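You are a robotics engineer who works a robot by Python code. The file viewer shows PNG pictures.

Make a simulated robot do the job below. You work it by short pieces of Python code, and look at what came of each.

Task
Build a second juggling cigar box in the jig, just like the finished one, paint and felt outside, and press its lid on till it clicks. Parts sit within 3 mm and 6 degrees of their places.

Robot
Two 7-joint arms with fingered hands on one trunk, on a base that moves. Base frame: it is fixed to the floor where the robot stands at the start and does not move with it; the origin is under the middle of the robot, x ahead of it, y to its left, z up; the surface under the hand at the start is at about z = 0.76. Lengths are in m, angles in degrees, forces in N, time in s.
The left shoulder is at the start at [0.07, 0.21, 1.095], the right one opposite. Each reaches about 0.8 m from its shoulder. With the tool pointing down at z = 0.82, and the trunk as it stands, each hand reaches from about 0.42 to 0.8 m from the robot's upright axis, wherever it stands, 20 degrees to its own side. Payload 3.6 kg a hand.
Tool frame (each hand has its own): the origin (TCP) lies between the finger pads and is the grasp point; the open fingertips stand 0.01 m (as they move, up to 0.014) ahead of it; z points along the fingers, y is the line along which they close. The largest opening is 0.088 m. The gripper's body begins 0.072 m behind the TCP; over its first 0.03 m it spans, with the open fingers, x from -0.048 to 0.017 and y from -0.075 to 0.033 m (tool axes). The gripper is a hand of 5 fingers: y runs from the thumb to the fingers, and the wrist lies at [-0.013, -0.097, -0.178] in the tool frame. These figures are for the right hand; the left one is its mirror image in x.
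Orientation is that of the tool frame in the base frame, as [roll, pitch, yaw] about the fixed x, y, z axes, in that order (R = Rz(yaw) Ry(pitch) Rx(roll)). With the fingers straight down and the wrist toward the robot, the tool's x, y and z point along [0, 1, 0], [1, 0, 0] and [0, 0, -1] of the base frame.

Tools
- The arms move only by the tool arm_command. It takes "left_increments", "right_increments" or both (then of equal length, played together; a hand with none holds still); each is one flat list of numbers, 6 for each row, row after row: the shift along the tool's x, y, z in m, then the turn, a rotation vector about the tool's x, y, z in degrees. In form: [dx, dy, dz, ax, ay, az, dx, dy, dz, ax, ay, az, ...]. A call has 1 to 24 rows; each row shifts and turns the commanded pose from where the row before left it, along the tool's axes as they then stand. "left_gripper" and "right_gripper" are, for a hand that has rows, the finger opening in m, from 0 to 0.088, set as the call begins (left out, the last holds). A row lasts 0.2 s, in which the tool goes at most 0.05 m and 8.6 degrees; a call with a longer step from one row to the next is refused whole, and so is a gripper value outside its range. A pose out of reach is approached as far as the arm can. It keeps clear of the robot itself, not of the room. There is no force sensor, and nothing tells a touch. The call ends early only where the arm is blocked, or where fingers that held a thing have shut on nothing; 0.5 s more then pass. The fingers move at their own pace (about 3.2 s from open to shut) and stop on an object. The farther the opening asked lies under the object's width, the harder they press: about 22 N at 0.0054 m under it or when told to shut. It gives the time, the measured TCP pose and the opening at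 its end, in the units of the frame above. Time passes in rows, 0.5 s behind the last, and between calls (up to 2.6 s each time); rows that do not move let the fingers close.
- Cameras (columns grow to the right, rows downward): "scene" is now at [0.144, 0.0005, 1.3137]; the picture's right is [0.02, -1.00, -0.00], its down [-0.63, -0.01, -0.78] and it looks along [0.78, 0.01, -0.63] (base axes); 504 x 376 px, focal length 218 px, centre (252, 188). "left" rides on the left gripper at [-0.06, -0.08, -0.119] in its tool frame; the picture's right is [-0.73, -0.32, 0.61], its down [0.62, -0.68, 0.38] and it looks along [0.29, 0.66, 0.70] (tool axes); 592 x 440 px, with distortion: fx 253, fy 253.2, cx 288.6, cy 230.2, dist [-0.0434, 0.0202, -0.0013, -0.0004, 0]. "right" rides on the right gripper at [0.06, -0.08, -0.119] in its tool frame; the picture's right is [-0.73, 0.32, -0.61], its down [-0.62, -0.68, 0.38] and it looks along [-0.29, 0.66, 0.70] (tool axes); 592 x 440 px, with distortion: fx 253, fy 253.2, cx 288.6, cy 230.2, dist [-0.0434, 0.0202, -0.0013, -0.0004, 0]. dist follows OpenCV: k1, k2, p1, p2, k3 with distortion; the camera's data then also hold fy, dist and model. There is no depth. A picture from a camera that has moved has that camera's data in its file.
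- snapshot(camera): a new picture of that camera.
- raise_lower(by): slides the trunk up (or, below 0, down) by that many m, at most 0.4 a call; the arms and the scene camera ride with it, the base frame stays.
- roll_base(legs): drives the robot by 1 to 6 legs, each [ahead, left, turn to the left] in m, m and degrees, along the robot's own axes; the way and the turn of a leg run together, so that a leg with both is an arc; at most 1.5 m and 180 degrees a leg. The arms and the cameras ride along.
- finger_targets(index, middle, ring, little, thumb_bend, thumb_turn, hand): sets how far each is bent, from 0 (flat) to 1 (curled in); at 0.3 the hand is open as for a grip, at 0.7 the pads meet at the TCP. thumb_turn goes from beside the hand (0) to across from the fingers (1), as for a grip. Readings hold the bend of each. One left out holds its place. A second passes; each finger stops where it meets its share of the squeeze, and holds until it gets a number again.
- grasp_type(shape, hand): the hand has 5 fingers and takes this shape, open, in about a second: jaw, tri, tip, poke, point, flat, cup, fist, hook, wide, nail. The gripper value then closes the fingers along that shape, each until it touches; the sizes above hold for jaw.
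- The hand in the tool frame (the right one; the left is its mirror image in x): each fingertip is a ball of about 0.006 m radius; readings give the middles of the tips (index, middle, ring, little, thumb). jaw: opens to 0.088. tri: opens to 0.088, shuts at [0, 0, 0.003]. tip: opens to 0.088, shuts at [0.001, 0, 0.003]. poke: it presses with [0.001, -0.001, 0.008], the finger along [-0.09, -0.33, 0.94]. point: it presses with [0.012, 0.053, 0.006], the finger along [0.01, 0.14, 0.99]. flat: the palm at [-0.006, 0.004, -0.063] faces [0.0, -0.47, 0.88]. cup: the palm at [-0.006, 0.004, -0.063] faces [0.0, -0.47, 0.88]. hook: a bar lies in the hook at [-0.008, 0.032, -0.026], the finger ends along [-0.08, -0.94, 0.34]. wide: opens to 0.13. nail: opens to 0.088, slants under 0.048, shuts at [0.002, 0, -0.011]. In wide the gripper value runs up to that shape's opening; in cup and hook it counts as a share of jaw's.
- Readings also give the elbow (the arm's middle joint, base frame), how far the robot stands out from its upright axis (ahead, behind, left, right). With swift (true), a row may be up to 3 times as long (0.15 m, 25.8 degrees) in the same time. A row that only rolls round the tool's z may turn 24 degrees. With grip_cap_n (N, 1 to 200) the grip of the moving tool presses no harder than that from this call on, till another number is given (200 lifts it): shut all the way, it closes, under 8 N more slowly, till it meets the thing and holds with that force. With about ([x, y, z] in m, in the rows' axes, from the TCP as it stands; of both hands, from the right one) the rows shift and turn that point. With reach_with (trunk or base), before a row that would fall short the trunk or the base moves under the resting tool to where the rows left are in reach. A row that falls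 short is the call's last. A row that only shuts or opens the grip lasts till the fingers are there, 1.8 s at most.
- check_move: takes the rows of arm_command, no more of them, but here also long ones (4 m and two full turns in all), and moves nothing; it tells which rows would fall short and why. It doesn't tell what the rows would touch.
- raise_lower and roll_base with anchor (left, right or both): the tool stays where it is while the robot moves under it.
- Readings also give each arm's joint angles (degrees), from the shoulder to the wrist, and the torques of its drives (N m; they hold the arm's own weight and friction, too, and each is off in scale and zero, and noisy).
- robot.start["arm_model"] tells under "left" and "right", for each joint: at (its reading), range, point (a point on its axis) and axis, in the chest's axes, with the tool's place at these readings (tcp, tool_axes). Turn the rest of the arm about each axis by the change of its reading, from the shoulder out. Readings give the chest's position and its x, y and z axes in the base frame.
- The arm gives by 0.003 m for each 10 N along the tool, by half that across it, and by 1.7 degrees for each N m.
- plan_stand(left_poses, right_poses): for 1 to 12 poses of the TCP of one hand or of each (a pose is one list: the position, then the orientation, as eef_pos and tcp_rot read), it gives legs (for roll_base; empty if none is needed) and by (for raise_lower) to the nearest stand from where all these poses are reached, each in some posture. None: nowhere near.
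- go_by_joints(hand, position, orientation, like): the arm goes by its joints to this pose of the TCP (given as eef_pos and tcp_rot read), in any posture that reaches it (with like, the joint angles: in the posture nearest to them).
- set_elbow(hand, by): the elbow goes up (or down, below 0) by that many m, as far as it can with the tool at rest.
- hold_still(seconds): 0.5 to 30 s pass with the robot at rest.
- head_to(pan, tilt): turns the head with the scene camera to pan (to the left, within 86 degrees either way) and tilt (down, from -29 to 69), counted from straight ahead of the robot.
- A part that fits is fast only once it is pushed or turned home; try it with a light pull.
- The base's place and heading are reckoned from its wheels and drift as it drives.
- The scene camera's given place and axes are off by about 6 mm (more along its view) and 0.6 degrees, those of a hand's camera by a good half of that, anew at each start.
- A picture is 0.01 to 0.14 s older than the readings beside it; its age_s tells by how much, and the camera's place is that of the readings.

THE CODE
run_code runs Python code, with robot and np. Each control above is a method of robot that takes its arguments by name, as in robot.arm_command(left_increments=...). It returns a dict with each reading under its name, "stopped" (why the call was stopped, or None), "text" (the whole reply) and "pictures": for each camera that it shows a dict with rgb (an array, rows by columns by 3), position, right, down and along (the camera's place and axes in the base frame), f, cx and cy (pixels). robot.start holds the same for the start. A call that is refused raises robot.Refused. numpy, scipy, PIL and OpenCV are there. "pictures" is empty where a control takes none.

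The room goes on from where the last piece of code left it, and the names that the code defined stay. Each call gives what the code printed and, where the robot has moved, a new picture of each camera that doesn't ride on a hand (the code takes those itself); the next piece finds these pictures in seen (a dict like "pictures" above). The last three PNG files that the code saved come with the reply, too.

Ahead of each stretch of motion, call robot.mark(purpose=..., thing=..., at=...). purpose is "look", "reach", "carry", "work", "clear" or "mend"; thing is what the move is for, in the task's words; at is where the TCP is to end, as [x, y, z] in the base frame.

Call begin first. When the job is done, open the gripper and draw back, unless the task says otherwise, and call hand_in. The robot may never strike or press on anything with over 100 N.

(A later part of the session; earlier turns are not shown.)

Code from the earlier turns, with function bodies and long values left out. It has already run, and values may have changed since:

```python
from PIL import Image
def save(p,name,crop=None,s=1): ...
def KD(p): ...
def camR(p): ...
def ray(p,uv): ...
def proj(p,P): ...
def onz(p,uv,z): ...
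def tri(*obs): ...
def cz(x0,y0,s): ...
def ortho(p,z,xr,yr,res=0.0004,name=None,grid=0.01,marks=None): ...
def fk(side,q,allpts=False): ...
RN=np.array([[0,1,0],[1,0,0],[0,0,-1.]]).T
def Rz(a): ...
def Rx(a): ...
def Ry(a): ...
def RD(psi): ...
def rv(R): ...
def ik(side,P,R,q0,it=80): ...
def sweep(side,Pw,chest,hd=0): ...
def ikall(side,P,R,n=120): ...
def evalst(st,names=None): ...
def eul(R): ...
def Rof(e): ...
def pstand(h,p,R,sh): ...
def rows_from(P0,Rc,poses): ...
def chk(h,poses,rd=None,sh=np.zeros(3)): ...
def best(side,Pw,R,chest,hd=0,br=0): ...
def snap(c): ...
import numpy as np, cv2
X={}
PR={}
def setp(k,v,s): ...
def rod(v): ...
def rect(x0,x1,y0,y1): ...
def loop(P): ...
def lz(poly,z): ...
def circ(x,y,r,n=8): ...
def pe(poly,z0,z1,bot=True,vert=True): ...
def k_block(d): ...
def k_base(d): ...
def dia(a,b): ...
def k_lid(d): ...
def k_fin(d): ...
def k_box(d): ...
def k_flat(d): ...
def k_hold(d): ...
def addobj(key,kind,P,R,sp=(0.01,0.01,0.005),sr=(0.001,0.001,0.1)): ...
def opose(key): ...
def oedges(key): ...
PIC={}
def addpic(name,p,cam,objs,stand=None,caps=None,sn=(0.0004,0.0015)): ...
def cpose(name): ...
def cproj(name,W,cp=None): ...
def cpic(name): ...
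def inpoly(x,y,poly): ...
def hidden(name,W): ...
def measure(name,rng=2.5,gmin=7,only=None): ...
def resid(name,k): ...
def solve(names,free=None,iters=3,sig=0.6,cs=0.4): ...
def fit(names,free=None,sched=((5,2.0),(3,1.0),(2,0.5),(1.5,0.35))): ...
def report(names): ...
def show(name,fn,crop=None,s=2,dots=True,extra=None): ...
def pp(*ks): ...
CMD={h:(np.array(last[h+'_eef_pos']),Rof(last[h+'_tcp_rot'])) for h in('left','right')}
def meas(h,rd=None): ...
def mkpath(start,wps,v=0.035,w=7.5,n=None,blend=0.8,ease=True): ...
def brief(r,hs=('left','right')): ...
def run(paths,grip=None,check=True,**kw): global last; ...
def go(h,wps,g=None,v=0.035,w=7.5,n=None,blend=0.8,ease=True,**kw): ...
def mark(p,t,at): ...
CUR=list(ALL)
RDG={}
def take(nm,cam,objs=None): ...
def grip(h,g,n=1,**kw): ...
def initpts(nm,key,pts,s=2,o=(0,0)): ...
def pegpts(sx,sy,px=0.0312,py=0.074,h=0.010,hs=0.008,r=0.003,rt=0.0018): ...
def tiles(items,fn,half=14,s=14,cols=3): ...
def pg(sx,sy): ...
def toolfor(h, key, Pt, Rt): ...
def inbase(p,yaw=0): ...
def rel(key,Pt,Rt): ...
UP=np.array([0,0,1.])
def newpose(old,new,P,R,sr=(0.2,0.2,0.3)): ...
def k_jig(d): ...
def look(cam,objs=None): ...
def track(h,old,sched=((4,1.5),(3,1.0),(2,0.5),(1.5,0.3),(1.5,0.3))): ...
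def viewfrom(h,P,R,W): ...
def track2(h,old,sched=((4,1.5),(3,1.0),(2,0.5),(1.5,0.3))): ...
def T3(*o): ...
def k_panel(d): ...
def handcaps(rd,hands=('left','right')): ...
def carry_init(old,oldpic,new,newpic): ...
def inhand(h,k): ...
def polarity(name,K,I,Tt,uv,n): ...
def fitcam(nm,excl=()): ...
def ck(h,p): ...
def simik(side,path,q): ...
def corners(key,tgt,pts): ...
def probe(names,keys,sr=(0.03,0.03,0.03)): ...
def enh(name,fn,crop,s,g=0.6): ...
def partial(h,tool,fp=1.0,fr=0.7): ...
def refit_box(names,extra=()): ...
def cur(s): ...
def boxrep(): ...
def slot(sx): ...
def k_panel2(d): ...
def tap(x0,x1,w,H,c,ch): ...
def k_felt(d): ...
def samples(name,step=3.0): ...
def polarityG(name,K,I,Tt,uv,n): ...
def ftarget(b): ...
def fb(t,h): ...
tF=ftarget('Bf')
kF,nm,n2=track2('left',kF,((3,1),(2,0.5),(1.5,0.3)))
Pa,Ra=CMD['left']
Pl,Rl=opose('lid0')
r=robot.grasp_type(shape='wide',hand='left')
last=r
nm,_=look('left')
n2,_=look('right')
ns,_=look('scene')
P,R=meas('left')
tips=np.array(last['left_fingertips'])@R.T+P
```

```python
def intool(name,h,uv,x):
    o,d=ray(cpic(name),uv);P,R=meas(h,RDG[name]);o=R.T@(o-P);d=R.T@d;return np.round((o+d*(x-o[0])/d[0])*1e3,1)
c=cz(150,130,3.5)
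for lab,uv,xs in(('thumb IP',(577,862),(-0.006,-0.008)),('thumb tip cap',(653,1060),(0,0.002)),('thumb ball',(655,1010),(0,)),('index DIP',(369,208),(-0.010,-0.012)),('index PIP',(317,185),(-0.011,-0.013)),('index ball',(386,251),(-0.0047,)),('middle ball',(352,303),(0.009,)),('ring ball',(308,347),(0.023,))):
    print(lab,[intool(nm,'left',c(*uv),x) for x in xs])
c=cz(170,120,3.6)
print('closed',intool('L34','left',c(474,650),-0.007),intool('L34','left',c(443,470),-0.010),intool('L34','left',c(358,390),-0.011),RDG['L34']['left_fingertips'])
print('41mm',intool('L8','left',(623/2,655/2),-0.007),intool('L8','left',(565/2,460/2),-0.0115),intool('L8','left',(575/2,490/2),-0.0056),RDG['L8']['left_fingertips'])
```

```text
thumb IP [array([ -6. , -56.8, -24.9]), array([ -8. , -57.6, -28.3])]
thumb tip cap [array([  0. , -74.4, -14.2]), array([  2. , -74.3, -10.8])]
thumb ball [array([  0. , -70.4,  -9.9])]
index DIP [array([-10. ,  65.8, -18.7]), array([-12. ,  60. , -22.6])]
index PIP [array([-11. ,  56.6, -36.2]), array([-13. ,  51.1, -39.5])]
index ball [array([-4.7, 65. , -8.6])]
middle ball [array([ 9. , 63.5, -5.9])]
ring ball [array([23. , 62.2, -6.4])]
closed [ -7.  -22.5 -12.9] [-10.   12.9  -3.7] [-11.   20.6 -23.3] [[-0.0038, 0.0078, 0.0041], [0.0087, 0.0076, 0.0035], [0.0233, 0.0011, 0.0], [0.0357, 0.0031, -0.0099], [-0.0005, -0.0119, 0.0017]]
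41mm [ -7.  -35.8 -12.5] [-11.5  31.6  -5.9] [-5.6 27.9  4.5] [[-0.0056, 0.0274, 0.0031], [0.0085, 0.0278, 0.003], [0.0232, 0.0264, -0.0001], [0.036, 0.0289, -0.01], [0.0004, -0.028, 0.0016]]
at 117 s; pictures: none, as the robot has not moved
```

```python
Pl,Rl=opose('lid0');Rl=Rz(eul(Rl)[2]);RL=Rl@RN
gL=Pl+Rl@np.array([0.0012,-0.004,0]);gL[2]=0.7725
mark('reach','lid',gL)
Pa,Ra=CMD['left']
go('left',[(Pa+0.02*UP,Ra),(gL+0.075*UP,RL),(gL+0.02*UP,RL)],g=0.13,v=[0.02,0.035,0.018])
nm,_=look('left');fitcam(nm);fit([nm],lambda k:k in('n_'+nm,),((1.5,0.3),));report([nm]);inhand('left','lid0');show(nm,'a.png')
```

```text
t 121.4 stopped None chest [0.1138, -0.1434, 1.1689]
left [0.5232 0.1402 0.7917] [179.8, 0.3, 96.0] w 0.13 err mm [-1.6 -1.2 -0.8] deg [-0.28 -0.23 -0.27] 
   q [69.4, 72.8, -111.2, 126.3, 15.0, -55.4, 91.6] tq [6.5, 1.56, 3.92, 0.81, -0.51, 0.0, 0.09] 
   tips [[-0.0051, 0.0703, -0.0132], [0.0093, 0.0709, -0.0108], [0.0223, 0.0713, -0.0137], [0.0381, 0.0647, -0.0324], [0.0002, -0.0708, -0.0132]]
L40 Bf~L38:122/0.20 lid0:349/0.13 fin:94/0.06 s1:80/0.08 label:40/0.03 jig:30/0.36 P1f~L38:11/0.16 F1f~L38:82/0.22 mat:22/0.32 n [-0.32 -0.16  0.7 ] [ 0.06  0.01 -0.11]
tips in part [[69.6, -10.4, 24.6], [70.3, 4.0, 22.1], [70.7, 17.0, 25.0], [64.1, 33.0, 43.5], [-71.5, -4.4, 23.6]] hand in part [-0.3 -0.4 -0.3]
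at 121 s; pictures: scene, a.png
```

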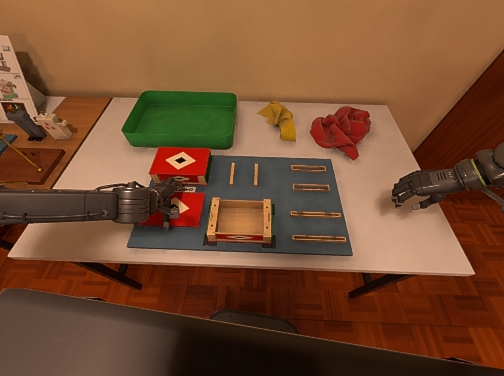

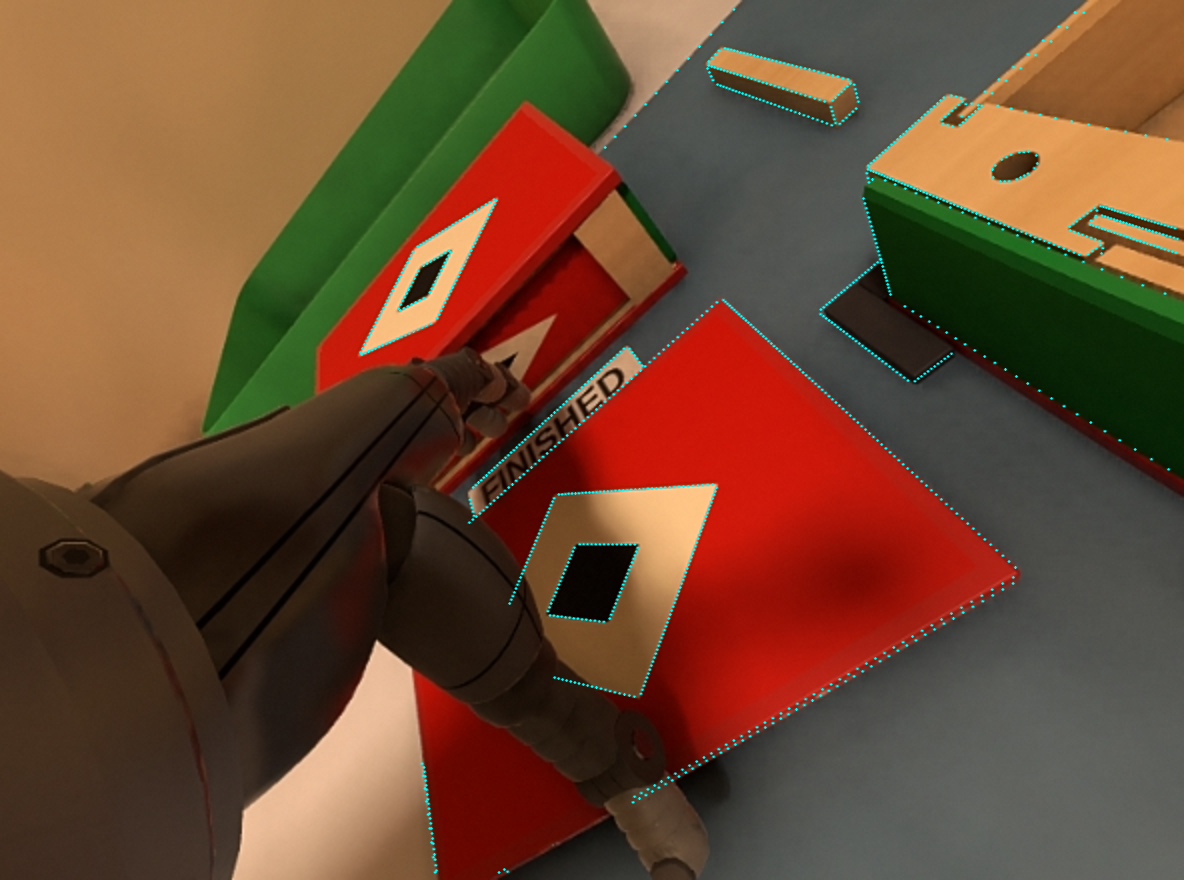

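```python
Pa,Ra=CMD['left']
go('left',[(Pa+Rl@np.array([0.0008,0.0003,-0.0188]),Ra)],v=0.008)
grip('left',0.0,grip_cap_n=10)
newpose('lid0','lid_0',*opose('lid0'));addobj('lid_0','lid',*opose('lid0'),sp=(0.003,)*3,sr=(0.05,0.05,0.05))
nm,_=look('left');fitcam(nm,['lid_0']);fit([nm],lambda k:k=='lid_0',((6,2),(4,1.5),(3,1),(2,0.5),(1.5,0.3)));report([nm]);pp('lid0','lid_0');inhand('left','lid_0');print(last['left_bend']);show(nm,'a.png');enh(nm,'b.png',(200,160,380,440),4,0.7)
```

```text
t 122.6 stopped None chest [0.1137, -0.1434, 1.1689]
left [0.5254 0.1405 0.7761] [179.8, 0.3, 96.0] w 0.13 err mm [-0.2 -1.3  2.4] deg [-0.28 -0.23 -0.27] 
   q [67.1, 71.2, -111.3, 123.7, 12.5, -54.2, 93.6] tq [7.27, 1.76, 3.69, 0.81, -0.6, -0.09, 0.08] 
   tips [[-0.0051, 0.0703, -0.0132], [0.0093, 0.0709, -0.0108], [0.0223, 0.0713, -0.0137], [0.0381, 0.0647, -0.0324], [0.0002, -0.0708, -0.0132]]
t 125.6 stopped None chest [0.1151, -0.1428, 1.1686]
left [0.5258 0.1391 0.7776] [179.3, 0.1, 96.2] w 0.115 err mm [ 0.2 -2.7  3.9] deg [-0.02 -0.71 -0.07] 
   q [67.1, 71.3, -111.1, 123.9, 11.9, -54.5, 93.9] tq [4.19, 1.57, 1.78, 0.72, 0.6, -0.12, -0.03] 
   tips [[-0.0053, 0.0551, -0.0015], [0.0104, 0.0567, -0.0004], [0.0227, 0.0548, -0.0023], [0.0357, 0.0472, -0.0157], [0.0001, -0.0688, -0.0122]]
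L41 Bf~L38:102/0.12 fin:97/0.06 s1:84/0.25 label:28/0.19 jig:38/1.20 P1f~L38:4/0.39 F1f~L38:37/1.16 mat:11/0.05 lid_0:331/0.09 n [-0.13 -0.68  0.89] [-0.21 -0.06 -0.05]
lid0 [523.2  145.24 780.82] [0.02 0.2  6.27] sd [0.31 0.3  0.48 0.06 0.08 0.05]
lid_0 [518.01 143.99 781.2 ] [-0.    0.32  6.56] sd [0.06 0.04 0.07 0.07 0.1  0.05]
tips in part [[62.2, -11.4, -1.1], [63.9, 4.3, -2.2], [62.1, 16.6, -0.3], [54.3, 29.7, 12.9], [-61.8, -5.2, 7.4]] hand in part [-0.1 -1.  -0.4]
[0.27, 0.26, 0.26, 0.3, 0.0, 1.0]
at 126 s; pictures: scene, a.png, b.png
```

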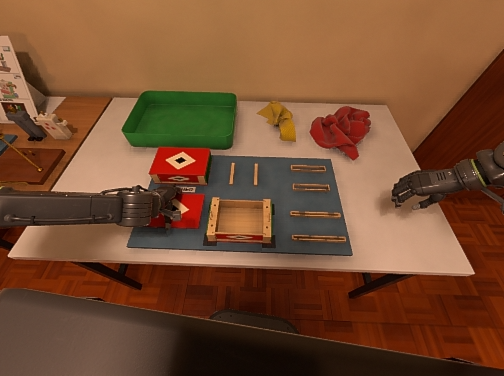

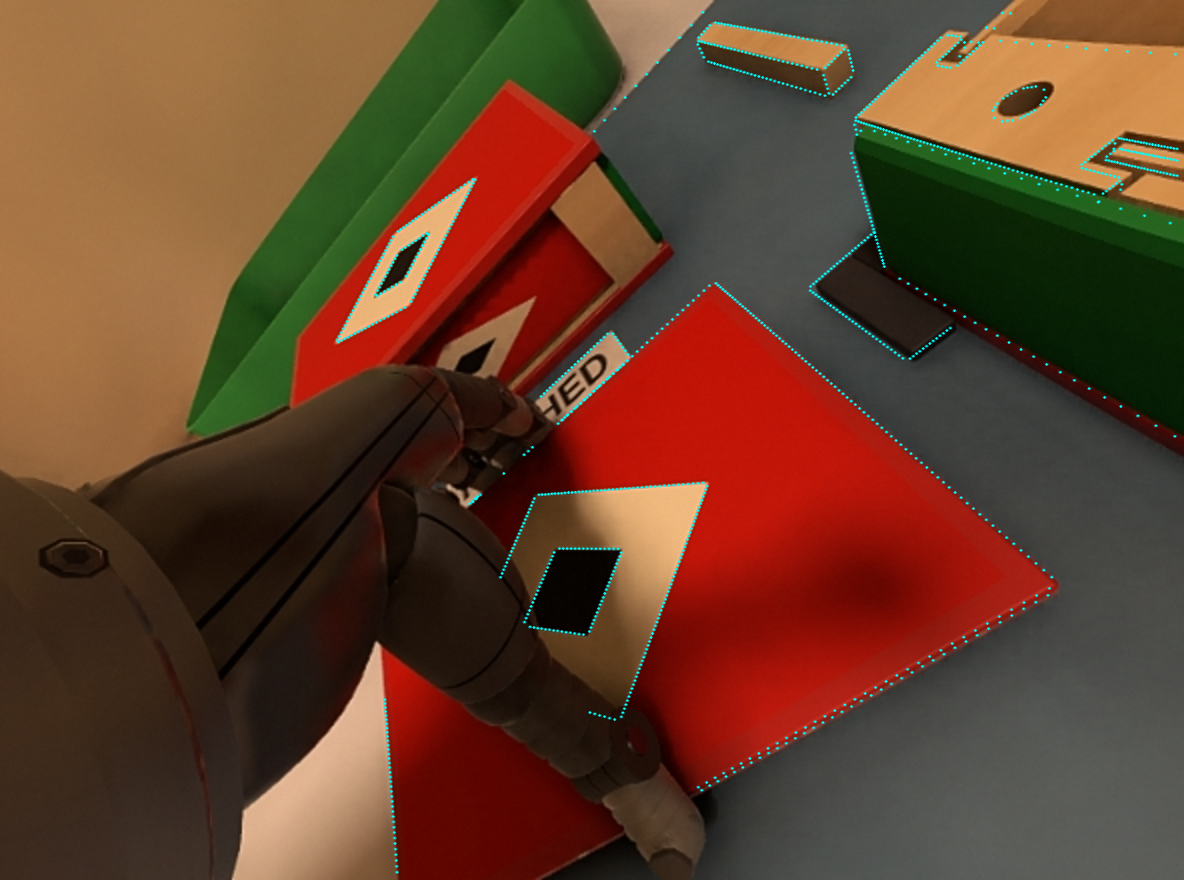

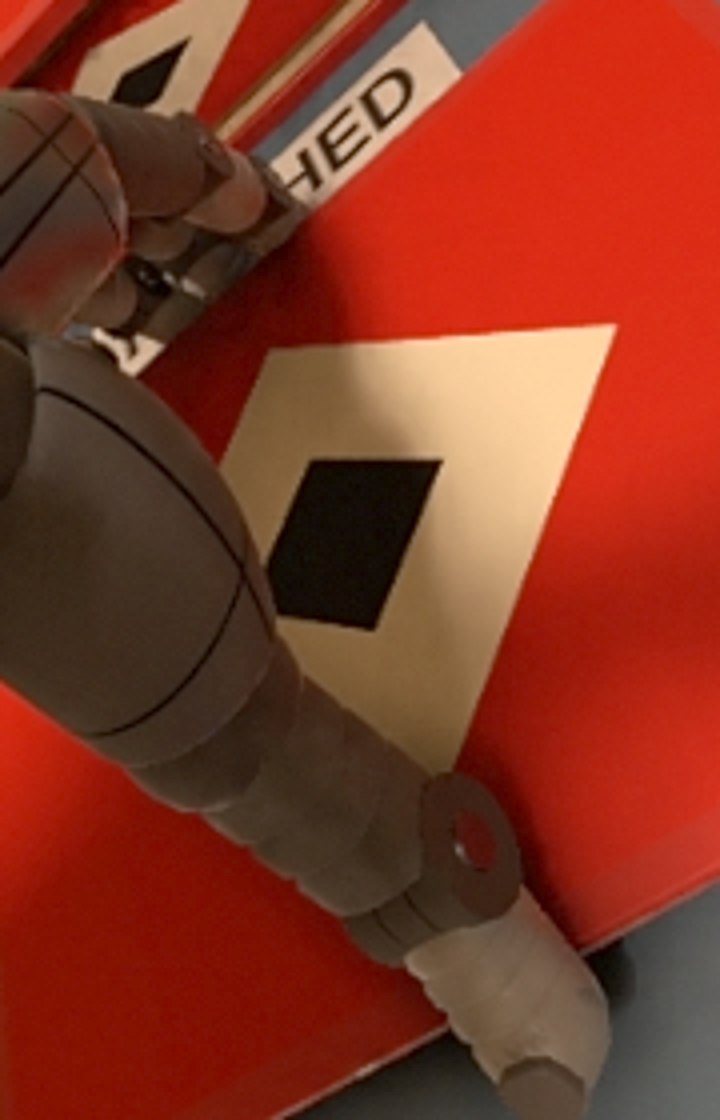

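```python
Pl,Rl=opose('lid_0');Rl=Rz(eul(Rl)[2]);RL=Rl@Ry(-4.8)@RN
gL=Pl+Rl@np.array([0.0038,-0.003,0]);gL[2]=0.7722
mark('mend','lid',gL)
Pa,Ra=CMD['left']
run({'left':[(Pa+0.002*UP,Ra),(Pa+0.003*UP,Ra),(Pa+0.003*UP,Ra)]+mkpath((Pa+0.003*UP,Ra),[(gL+0.005*UP,Ra),(gL,RL)],v=0.004,w=2.5,n=4)},{'left':0.13})
newpose('lid_0','lid_1',*opose('lid_0'));addobj('lid_1','lid',*opose('lid_0'),sp=(0.003,)*3,sr=(0.05,0.05,0.05))
nm,_=look('left');fitcam(nm,['lid_1']);fit([nm],lambda k:k=='lid_1',((4,1.5),(3,1),(2,0.5),(1.5,0.3)));report([nm]);pp('lid_1');inhand('left','lid_1');print(last['left_bend']);enh(nm,'b.png',(200,160,380,440),4,0.7)
tL=inbase((0,0,0.049));Ph,Rh=toolfor('left','lid_1',tL[0]+0.012*UP,tL[1]);print(ck('left',[(gL+0.08*UP,RL),(Ph+0.02*UP,Rh),(Ph,Rh),(Ph-0.015*UP,Rh)]))
```

```text
t 127.4 stopped None chest [0.1146, -0.1425, 1.1686]
left [0.5199 0.1395 0.773 ] [175.6, 0.3, 96.7] w 0.1289 err mm [-2.2 -1.9  0.8] deg [-0.34  0.36  0.14] 
   q [63.5, 71.8, -110.8, 125.1, 3.3, -55.9, 99.4] tq [5.77, 2.19, 3.43, -0.06, -0.47, 0.07, 0.1] 
   tips [[-0.0049, 0.0702, -0.0118], [0.0098, 0.0704, -0.0109], [0.0237, 0.0718, -0.0139], [0.0374, 0.065, -0.0323], [-0.0005, -0.0712, -0.0128]]
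L42 Bf~L38:135/0.18 fin:92/0.05 s1:77/0.12 label:19/0.06 jig:31/0.14 P1f~L38:3/0.41 F1f~L38:95/0.22 mat:13/0.24 lid_1:349/0.16 n [-1.1  -0.04  0.52] [ 0.09 -0.09 -0.11]
lid_1 [517.88 144.45 783.25] [-0.19 -2.96  6.38] sd [0.06 0.04 0.06 0.07 0.09 0.05]
tips in part [[70.8, -9.6, 3.2], [71.0, 5.1, 2.3], [72.2, 19.0, 5.3], [64.9, 32.7, 23.5], [-70.6, -6.0, 0.7]] hand in part [-0.1 -1.4  0.3]
[0.13, 0.15, 0.12, 0.0, 0.0, 1.0]
every row is in reach
at 127 s; pictures: scene, b.png
```

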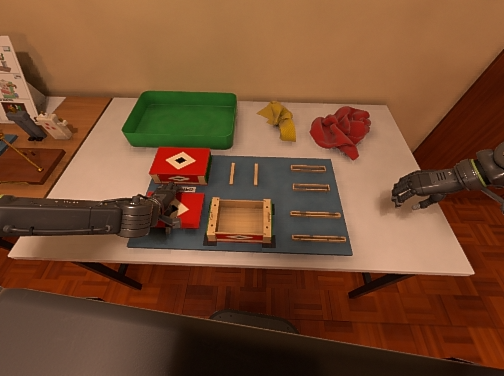

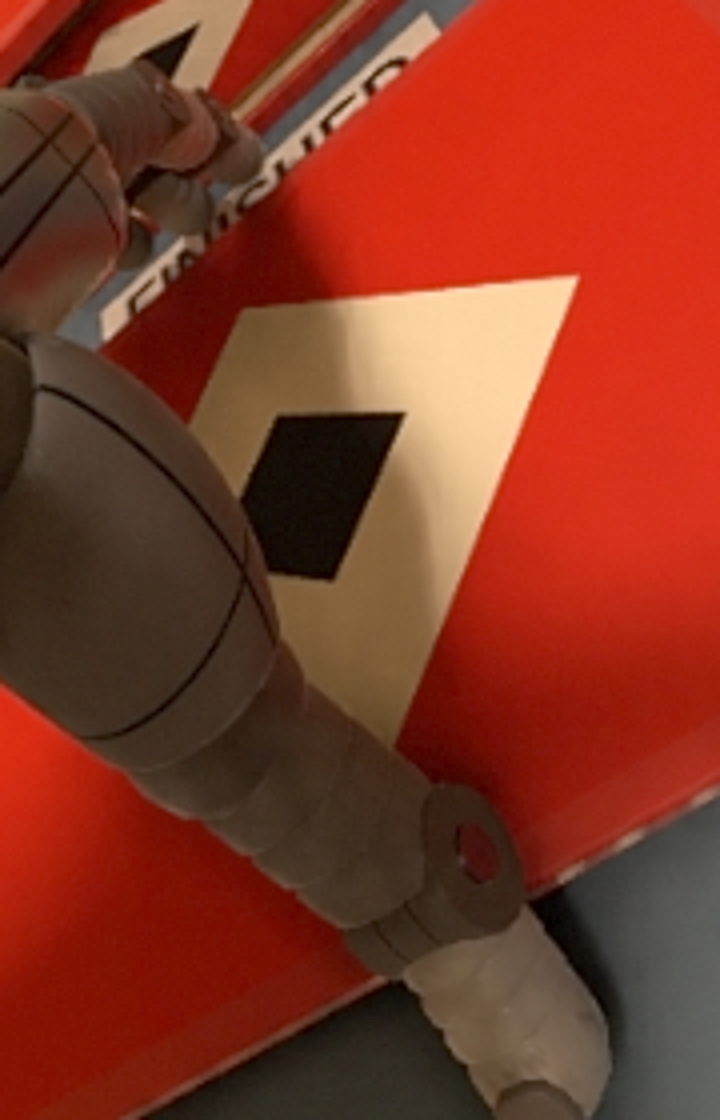

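```python
RDG['L0']=robot.start;
def intool(name,h,uv,x):
    s=-1 if h=='left' else 1;c=PIC[name];P,R=meas(h,RDG[name]);p=dict(c['p']);m=X['m_'+h];Rc=c['R']@rod(m[3:]);p.update(position=np.array(p['position'])+c['R']@m[:3],right=Rc[:,0],down=Rc[:,1],along=Rc[:,2])
    o,d=ray(p,uv);o=R.T@(o-P);d=R.T@d;return np.round((o+d*(x-o[0])/d[0])*1e3,1)
def side(name,h,x,yr=(-0.085,-0.02),zr=(-0.05,0.015),res=0.00016):
    c=PIC[name];P,R=meas(h,RDG[name]);p=dict(c['p']);m=X['m_'+h];Rc=c['R']@rod(m[3:]);p.update(position=np.array(p['position'])+c['R']@m[:3],right=Rc[:,0],down=Rc[:,1],along=Rc[:,2])
    ys=np.arange(*yr,res);zs=np.arange(*zr,res);Y,Z=np.meshgrid(ys,zs);W=np.stack([np.full_like(Y,x),Y,Z],-1).reshape(-1,3)@R.T+P
    uv=proj(p,W).reshape(len(zs),len(ys),2).astype(np.float32)-0.5;im=cv2.remap(p['rgb'],uv[...,0],uv[...,1],cv2.INTER_CUBIC);im=((im/255.)**0.6*255).astype(np.uint8)
    for t in RDG[name][h+'_fingertips'][::4]: cv2.circle(im,(int((t[1]-yr[0])/res),int((t[2]-zr[0])/res)),int(0.006/res),(0,255,255),1)
    for a in np.arange(-0.08,0.09,0.01):
        for b in np.arange(-0.05,0.02,0.01): cv2.circle(im,(int((a-yr[0])/res),int((b-zr[0])/res)),1,(255,255,255),-1)
    cv2.putText(im,name,(5,20),0,0.6,(255,255,255),1);return im
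Image.fromarray(np.vstack([np.hstack([side(n,'left',0.0) for n in('L42','L0','L8')]),np.hstack([side(n,'left',-0.005,(0.02,0.085)) for n in('L42','L41','L0')])])).save('a.png')
n2,_=look('right');ns,_=look('scene');show(ns,'b.png',(120,160,220,245),10,False)
```

```text
at 127 s; pictures: a.png, b.png
```

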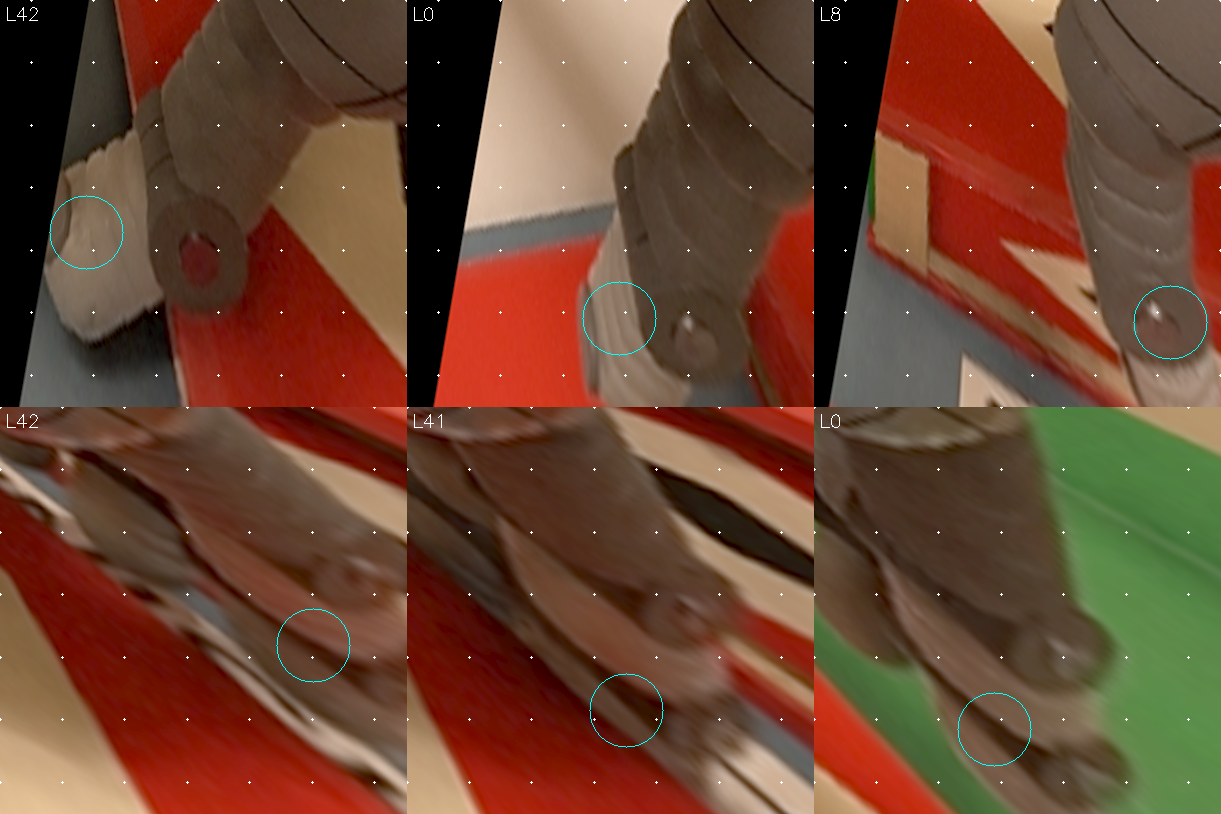

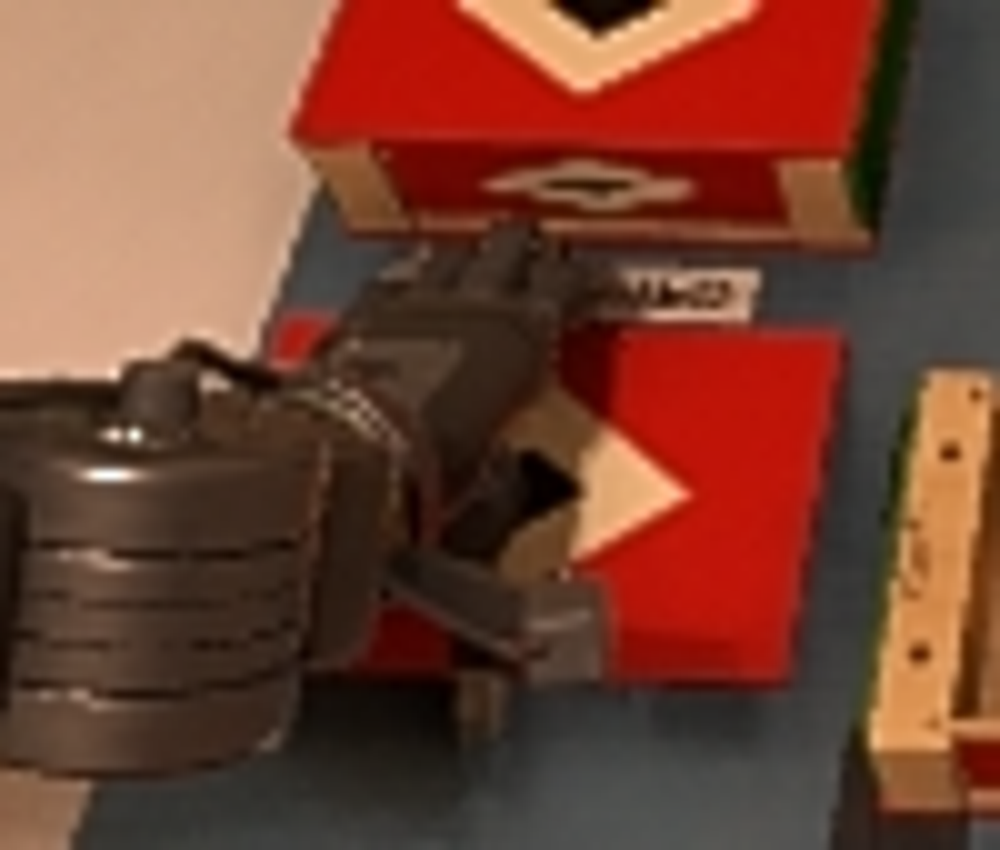

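```python
Pl,Rl=opose('lid_1');Rl=Rz(eul(Rl)[2]);RL=Rl@Ry(4.8)@RN
gL=Pl+Rl@np.array([-0.0042,-0.0015,0]);gL[2]=0.7765
mark('mend','lid',gL)
go('left',[(gL,RL)],v=0.003,w=3.5)
def lidlook(old,new,carry=False):
    if carry: return track('left',old,((6,2),(4,1.5),(3,1),(2,0.5),(1.5,0.3)))
    CUR[CUR.index(old)]=new;P,R=opose(old);addobj(new,'lid',np.r_[P[:2],0.781],Rz(eul(R)[2]),sp=(0.003,)*3,sr=(0.05,0.05,0.05))
    nm,_=look('left');fitcam(nm,[new]);fit([nm],lambda k:k==new,((6,2),(4,1.5),(3,1),(2,0.5),(1.5,0.3)));report([nm]);return new,nm
kL,nm=lidlook('lid_1','lid_2');pp(kL);inhand('left',kL);enh(nm,'b.png',(200,160,380,440),4,0.7)
```

```text
t 128.8 stopped None chest [0.1154, -0.1442, 1.1678]
left [0.5128 0.1404 0.7778] [-175.3, 0.2, 96.3] w 0.1289 err mm [-1.1 -2.1  1.3] deg [-0.19 -0.12 -0.08] 
   q [68.3, 72.2, -110.6, 124.4, 20.6, -54.3, 88.5] tq [7.74, 1.49, 3.93, 1.14, -0.4, -0.03, 0.01] 
   tips [[-0.0049, 0.0702, -0.0118], [0.0098, 0.0704, -0.0109], [0.0237, 0.0718, -0.0139], [0.0374, 0.065, -0.0323], [-0.0009, -0.0712, -0.0127]]
L43 Bf~L38:93/0.09 fin:100/0.07 s1:53/0.64 label:37/0.15 jig:25/1.19 F1f~L38:56/1.34 mat:19/0.99 lid_2:361/0.12 n [-1.32 -0.93  0.25] [-0.11 -0.15 -0.14]
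lid_2 [518.12 143.91 781.02] [-0.11  0.01  6.6 ] sd [0.07 0.04 0.09 0.1  0.13 0.06]
tips in part [[65.2, -8.1, 2.8], [65.4, 6.6, 1.9], [67.1, 20.5, 4.7], [61.9, 34.2, 23.6], [-75.6, -3.4, 15.3]] hand in part [-0.1  4.7 -0.3]
at 129 s; pictures: scene, b.png
```

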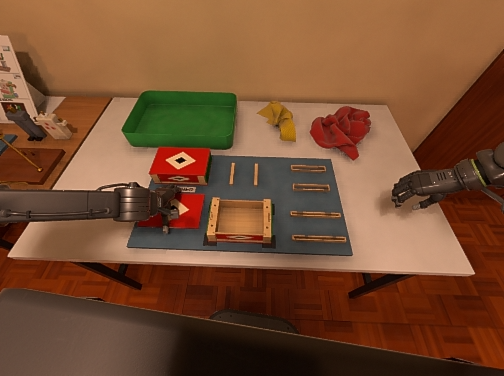

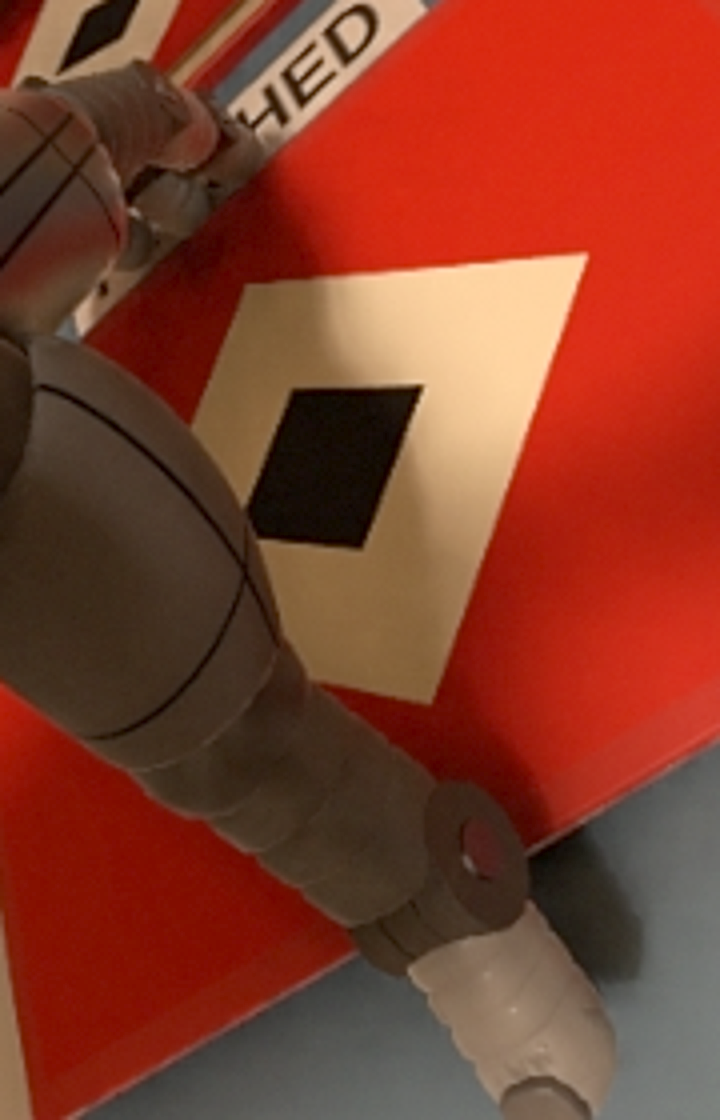

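```python
Pa,Ra=CMD['left']
go('left',[(Pa+Rl@np.array([0.001,0.0005,-0.0025]),Rl@Ry(4.2)@RN)],n=1)
r=robot.finger_targets(hand='left',thumb_bend=0.42);last=r;brief(r,['left']);print(r['left_bend'])
kL,nm=lidlook(kL,'lid_3');pp(kL);inhand('left',kL);enh(nm,'b.png',(200,160,380,440),4,0.7)
Image.fromarray(np.hstack([side(nm,'left',0.0),side(nm,'left',-0.005,(0.02,0.085))])).save('a.png')
```

```text
t 129.4 stopped None chest [0.1153, -0.1442, 1.1678]
left [0.5132 0.1419 0.7745] [-175.8, 0.2, 96.5] w 0.1289 err mm [-1.6 -1.2  0.5] deg [-0.2  -0.02  0.12] 
   q [67.7, 71.9, -110.6, 124.1, 19.4, -54.1, 89.2] tq [7.56, 1.58, 3.46, 0.9, -0.53, -0.05, 0.1] 
   tips [[-0.0049, 0.0702, -0.0118], [0.0098, 0.0704, -0.0109], [0.0237, 0.0718, -0.0139], [0.0374, 0.065, -0.0323], [-0.0009, -0.0712, -0.0127]]
t 130.8 stopped None chest [0.1151, -0.1443, 1.1678]
left [0.513  0.1417 0.7749] [-175.6, 0.2, 96.3] w 0.1136 err mm [-1.8 -1.4  0.9] deg [-0.22  0.18 -0.08] 
   q [67.8, 71.9, -110.6, 124.1, 19.8, -54.2, 89.0] tq [7.44, 2.11, 3.71, 0.42, -0.38, 0.08, 0.01] 
   tips [[-0.0051, 0.0712, -0.0127], [0.0098, 0.0704, -0.0109], [0.023, 0.0722, -0.0146], [0.0374, 0.065, -0.0323], [0.0083, -0.0562, -0.0022]]
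[0.12, 0.15, 0.11, 0.0, 0.22, 1.0]
L44 Bf~L38:89/0.08 fin:101/0.08 s1:47/0.59 label:21/0.07 jig:26/1.18 F1f~L38:59/1.26 mat:8/0.11 lid_3:357/0.15 n [-0.79 -0.28 -0.15] [-0.17 -0.08 -0.21]
lid_3 [522.36 146.78 781.19] [-0.06  0.02  4.09] sd [0.08 0.04 0.09 0.09 0.12 0.06]
tips in part [[62.4, -6.7, 0.9], [60.9, 8.1, -0.8], [62.5, 21.4, 2.7], [56.1, 35.6, 20.9], [-65.8, 1.8, 0.2]] hand in part [-0.1  4.4  2.2]
at 131 s; pictures: scene, b.png, a.png
```

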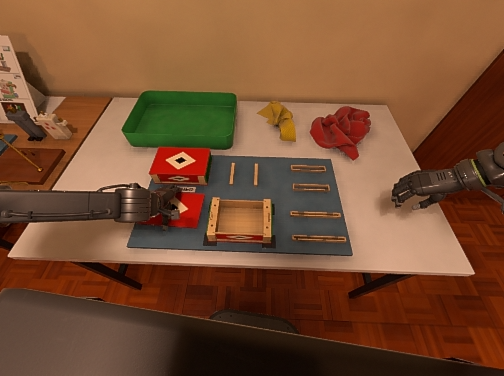

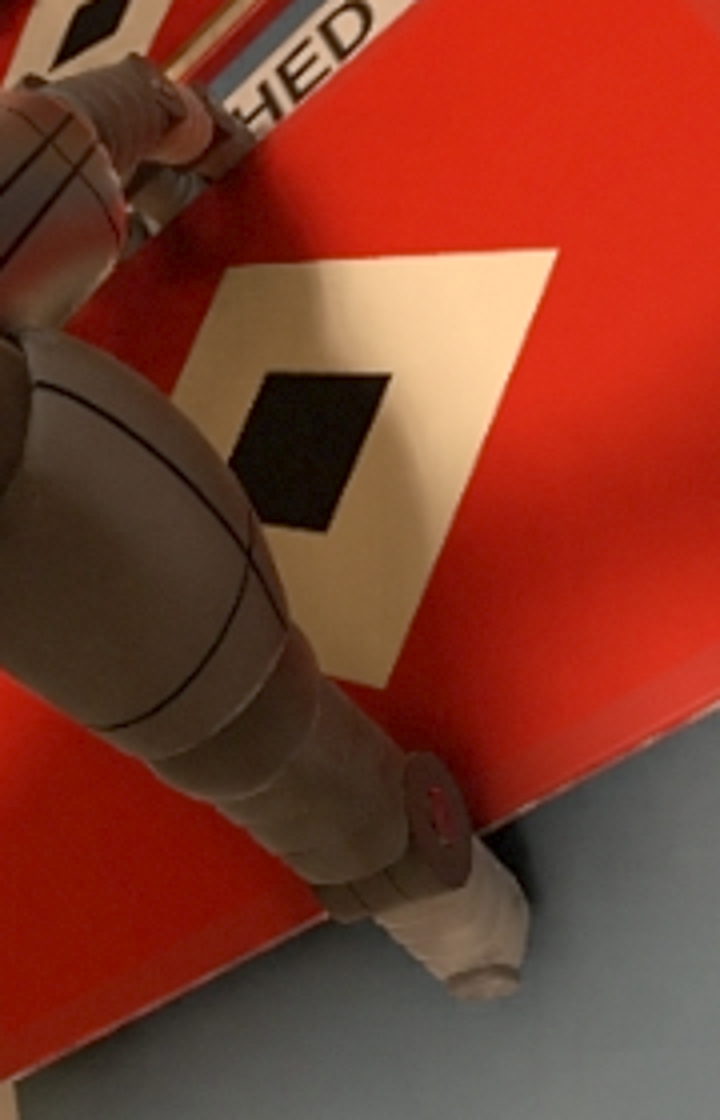

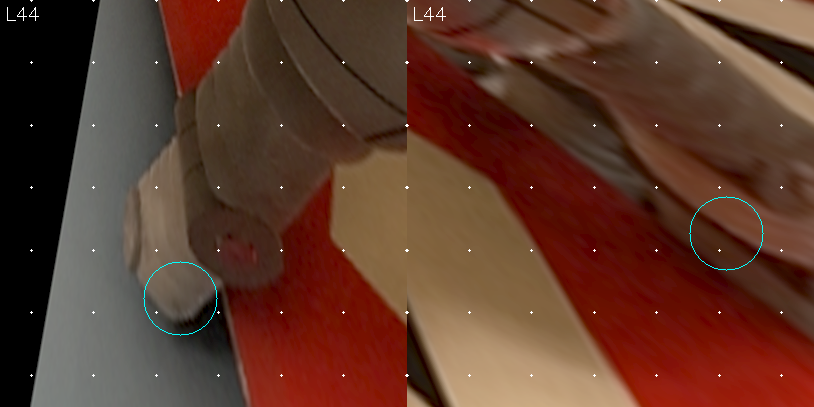

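```python
Pa,Ra=CMD['left'];mark('carry','lid',tL[0])
go('left',[(Pa+0.012*UP,Ra)],v=0.006)
kL,nm=lidlook(kL,None,True);pp(kL);inhand('left',kL);show(nm,'a.png')
```

```text
t 132.2 stopped None chest [0.115, -0.1444, 1.1679]
left [0.5145 0.1418 0.7861] [-175.6, 0.2, 96.4] w 0.1046 err mm [-0.3 -1.3  0.1] deg [-0.22  0.18  0.02] 
   q [69.0, 73.2, -109.9, 125.6, 21.6, -54.9, 87.4] tq [7.58, 2.07, 3.63, 0.57, -0.55, -0.14, -0.06] 
   tips [[-0.004, 0.0686, -0.0119], [0.0098, 0.0704, -0.0109], [0.0227, 0.0711, -0.0142], [0.0374, 0.065, -0.0323], [0.0099, -0.0494, 0.0005]]
L45 Bf~L38:61/0.17 fin:98/0.13 s1:20/0.66 label:16/0.65 jig:5/0.09 P1f~L38:9/0.09 F1f~L38:22/0.58 mat:10/0.37 lid_l45:234/0.34 n [-1.15 -0.92 -0.14] [-0.18  0.03 -0.29]
lid_l45 [520.38 145.41 789.15] [ 5.92 -6.55  5.78] sd [0.12 0.11 0.3  0.37 0.24 0.08]
tips in part [[63.1, -6.6, -3.0], [64.6, 7.0, -5.8], [65.7, 20.2, -4.0], [63.0, 36.8, 13.2], [-55.2, 7.0, 5.9]] hand in part [-6.2 11.  -0.5]
at 132 s; pictures: scene, a.png
```

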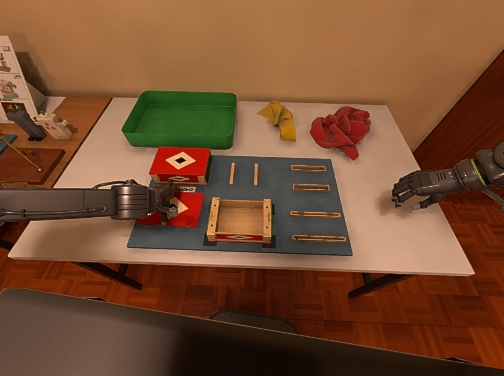

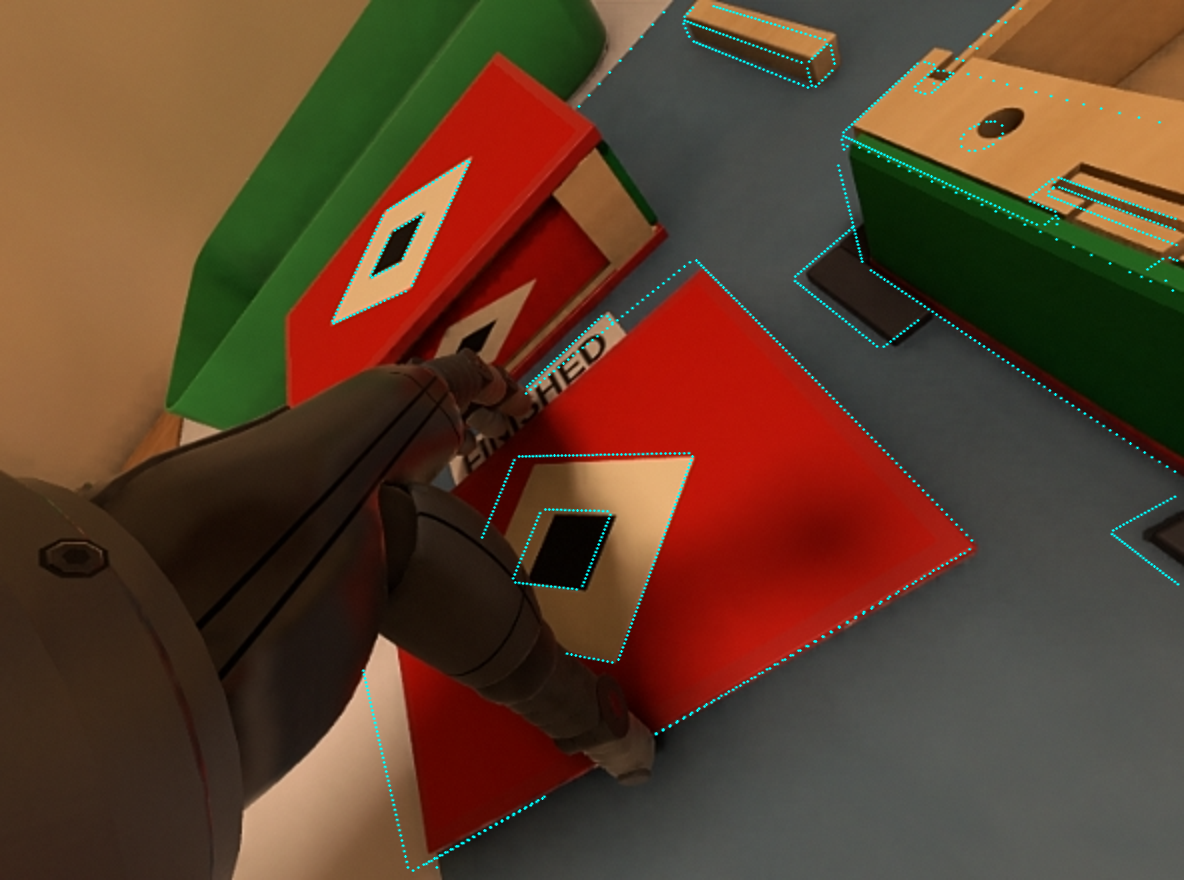

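```python
print(last['robot x, y, heading'],RDG['L38']['robot x, y, heading'],RDG['L40']['robot x, y, heading'],RDG['L42']['robot x, y, heading'],RDG['L43']['robot x, y, heading'])
def loose(nm,s=(0.004,0.006)): PR['n_'+nm]=(np.zeros(6),np.array([s[0]]*3+[s[1]]*3))
addobj(kL,'lid',*opose('lid_3'),sp=(0.005,)*3,sr=(0.05,0.05,0.05))
loose(nm);B=cur('Bf');hx=X['d_block'][10]
PIC[nm]['obs']={};PIC[nm]['pts']=[(B,(-hx,0,0),np.array([1001,123])/2,1),(B,(-0.0575,-0.01,0),np.array([854,127])/2,1),(B,(-0.0575,0.01,0),np.array([935,48])/2,1),('fin',(0,-0.0497,0),np.array([470,158])/2,1),('fin',(0,0.0497,0),np.array([331,324])/2,1),('label',(0.01,-0.05,0),np.array([611,313])/2,1),('s1',(-0.045,-0.005,0),np.array([836,35])/2,1)]
solve([nm],lambda k:k=='n_'+nm,4);PIC[nm]['pts']=[]
fit([nm],lambda k:k in('n_'+nm,kL),((8,3),(5,2),(3,1),(2,0.5),(1.5,0.3)));report([nm]);pp(kL);inhand('left',kL);show(nm,'a.png')
for n in('L40','L41','L42','L43','L44',nm):
    loose(n);k=[q for q in PIC[n]['objs'] if q[:3]=='lid'][0]
    fit([n],lambda q:q=='n_'+n or (q==k and k!='lid0'),((4,2),(3,1),(2,0.5),(1.5,0.3)));report([n]);C,Rc=cpose(n);print('   world offset',(C-PIC[n]['p']['position'])*1e3,np.degrees(rv(Rc@(PIC[n]['R']@rod(X['m_left'][3:])).T)),PIC[n]['R']@X['n_'+n][:3]*1e3);pp(k)
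```

```text
[0.114, -0.1486, 0.2] [0.114, -0.1486, 0.2] [0.114, -0.1486, 0.2] [0.114, -0.1486, 0.2] [0.1141, -0.1486, 0.2]
L45 Bf~L38:127/0.18 jig:39/0.62 lid_l45:371/0.14 fin:99/0.05 P1f~L38:7/0.34 F1f~L38:129/0.22 s1:77/0.11 mat:10/0.45 label:20/0.08 n [-1.95 -0.33  3.  ] [ 0.07 -0.12 -0.16]
lid_l45 [523.82 148.49 780.67] [-0.25  0.09  4.63] sd [0.14 0.11 0.18 0.1  0.13 0.08]
tips in part [[59.5, -7.8, 12.1], [60.8, 6.0, 11.0], [61.4, 19.0, 14.2], [56.2, 33.5, 32.8], [-59.4, 2.4, 8.6]] hand in part [0.  4.3 1.8]
L40 Bf~L38:122/0.18 lid0:349/0.14 fin:94/0.06 s1:80/0.08 label:40/0.03 jig:30/0.36 P1f~L38:11/0.21 F1f~L38:82/0.24 mat:22/0.35 n [-0.33 -0.13  0.72] [ 0.07  0.01 -0.12]
   world offset [ 1.737  -0.9254 -2.1028] [-0.0981 -0.0874  0.0354] [ 0.6288  0.4313 -0.252 ]
lid0 [523.2  145.24 780.82] [0.02 0.2  6.27] sd [0.31 0.3  0.48 0.06 0.08 0.05]
L41 Bf~L38:125/0.15 fin:98/0.04 s1:86/0.11 label:21/0.06 jig:33/0.28 P1f~L38:5/0.43 F1f~L38:74/0.26 mat:11/0.30 lid_0:332/0.09 n [-0.42 -0.19  1.89] [ 0.01 -0.03 -0.05]
   world offset [ 2.5642 -0.4676 -2.8095] [-0.009  -0.0377  0.0394] [ 1.435   0.8872 -0.97  ]
lid_0 [518.82 144.53 780.55] [-0.09  0.22  6.41] sd [0.13 0.11 0.17 0.08 0.11 0.07]
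L42 Bf~L38:135/0.17 fin:92/0.04 s1:77/0.12 label:19/0.05 jig:31/0.15 P1f~L38:3/0.38 F1f~L38:94/0.22 mat:13/0.32 lid_1:349/0.16 n [-1.08  0.    0.53] [ 0.1  -0.09 -0.14]
   world offset [ 1.8103 -0.3241 -1.4324] [-0.0453 -0.1761  0.0696] [0.5548 1.0143 0.3358]
lid_1 [517.86 144.45 783.21] [-0.21 -2.98  6.4 ] sd [0.16 0.12 0.17 0.08 0.1  0.07]
L43 Bf~L38:133/0.17 fin:101/0.06 s1:51/0.36 label:37/0.07 jig:39/0.47 F1f~L38:129/0.23 mat:16/0.97 lid_2:356/0.12 P1f~L38:3/0.44 n [-1.67 -0.56  1.08] [ 0.02 -0.15 -0.12]
   world offset [ 2.4815 -0.0223 -1.5789] [ 0.0416 -0.141   0.128 ] [1.5239 1.3555 0.3391]
lid_2 [518.71 144.51 780.55] [-0.14 -0.07  6.51] sd [0.13 0.1  0.17 0.11 0.14 0.08]
L44 Bf~L38:125/0.21 fin:102/0.06 s1:46/0.63 label:21/0.09 jig:39/0.40 F1f~L38:131/0.23 mat:8/0.54 lid_3:356/0.14 n [-1.13  0.38  0.63] [ 0.03 -0.05 -0.27]
   world offset [ 1.3532 -0.0833 -1.8587] [-0.1201 -0.1433  0.1991] [0.3884 1.286  0.0618]
lid_3 [522.85 147.36 780.6 ] [-0.15 -0.13  4.02] sd [0.14 0.1  0.17 0.1  0.13 0.07]
L45 Bf~L38:127/0.18 jig:39/0.62 lid_l45:371/0.14 fin:99/0.05 P1f~L38:7/0.34 F1f~L38:129/0.22 s1:77/0.11 mat:10/0.45 label:20/0.08 n [-1.95 -0.33  3.  ] [ 0.07 -0.12 -0.16]
   world offset [ 3.4845  0.9896 -2.9137] [-0.0184 -0.1751  0.1168] [ 2.517   2.3631 -0.9976]
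lid_l45 [523.82 148.49 780.67] [-0.25  0.09  4.63] sd [0.14 0.11 0.18 0.1  0.13 0.08]
at 132 s; pictures: a.png
```

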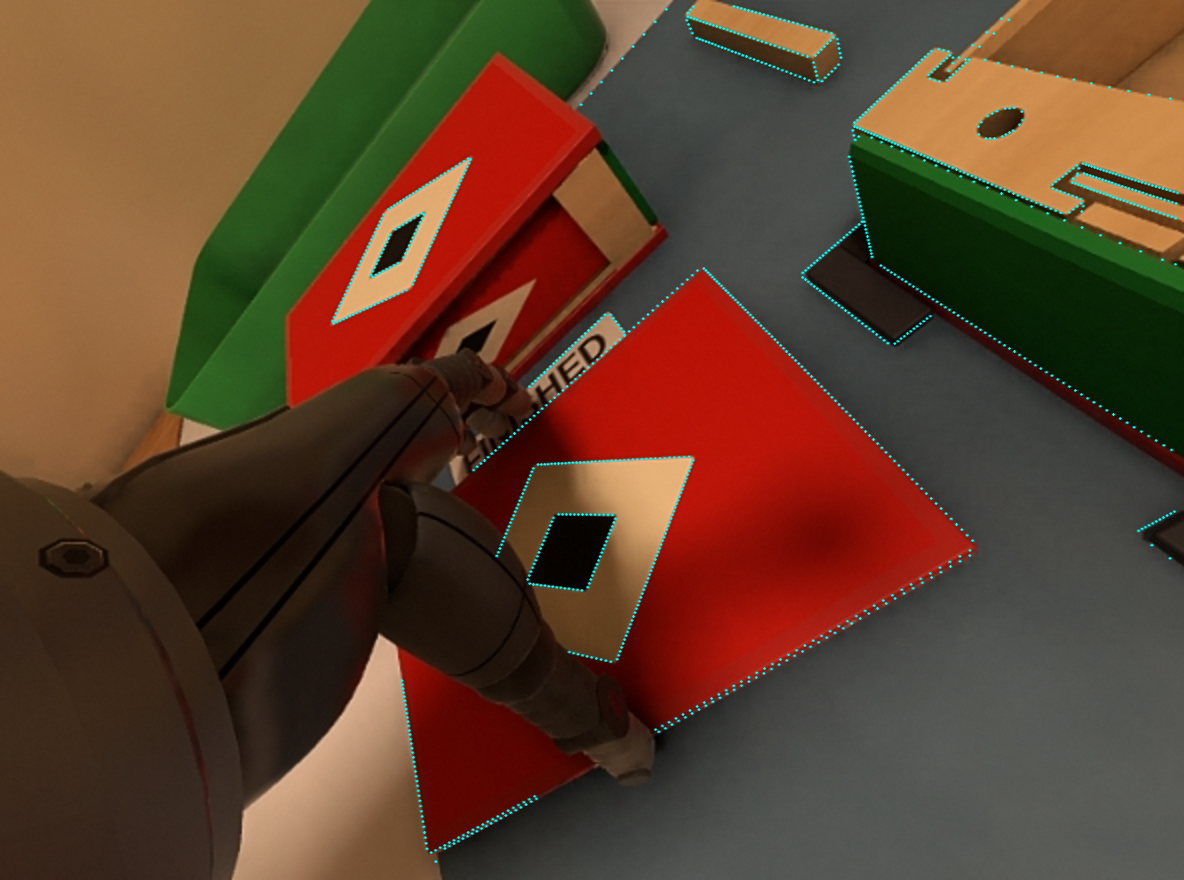

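```python
import inspect
from PIL import Image
for cam in ('scene','left','right'):
    r=robot.snapshot(camera=cam)
    im=r['pictures'][cam]['rgb']
    Image.fromarray(im).resize((im.shape[1]*2,im.shape[0]*2),Image.BICUBIC).save('/tmp/now_%s.png'%cam)
print(CUR)
```

```text
['Af~L38', 'Bf~L38', 'base~L38', 'jig', 'lid_l45', 'fin', 'P1f~L38', 'P2f~L38', 'F1f~L38', 'F2f~L38', 's1', 's2', 'mat', 'label', 'hP1', 'hP2', 'hF1', 'hF2']
at 132 s; pictures: now_scene.png, now_left.png, now_right.png
```

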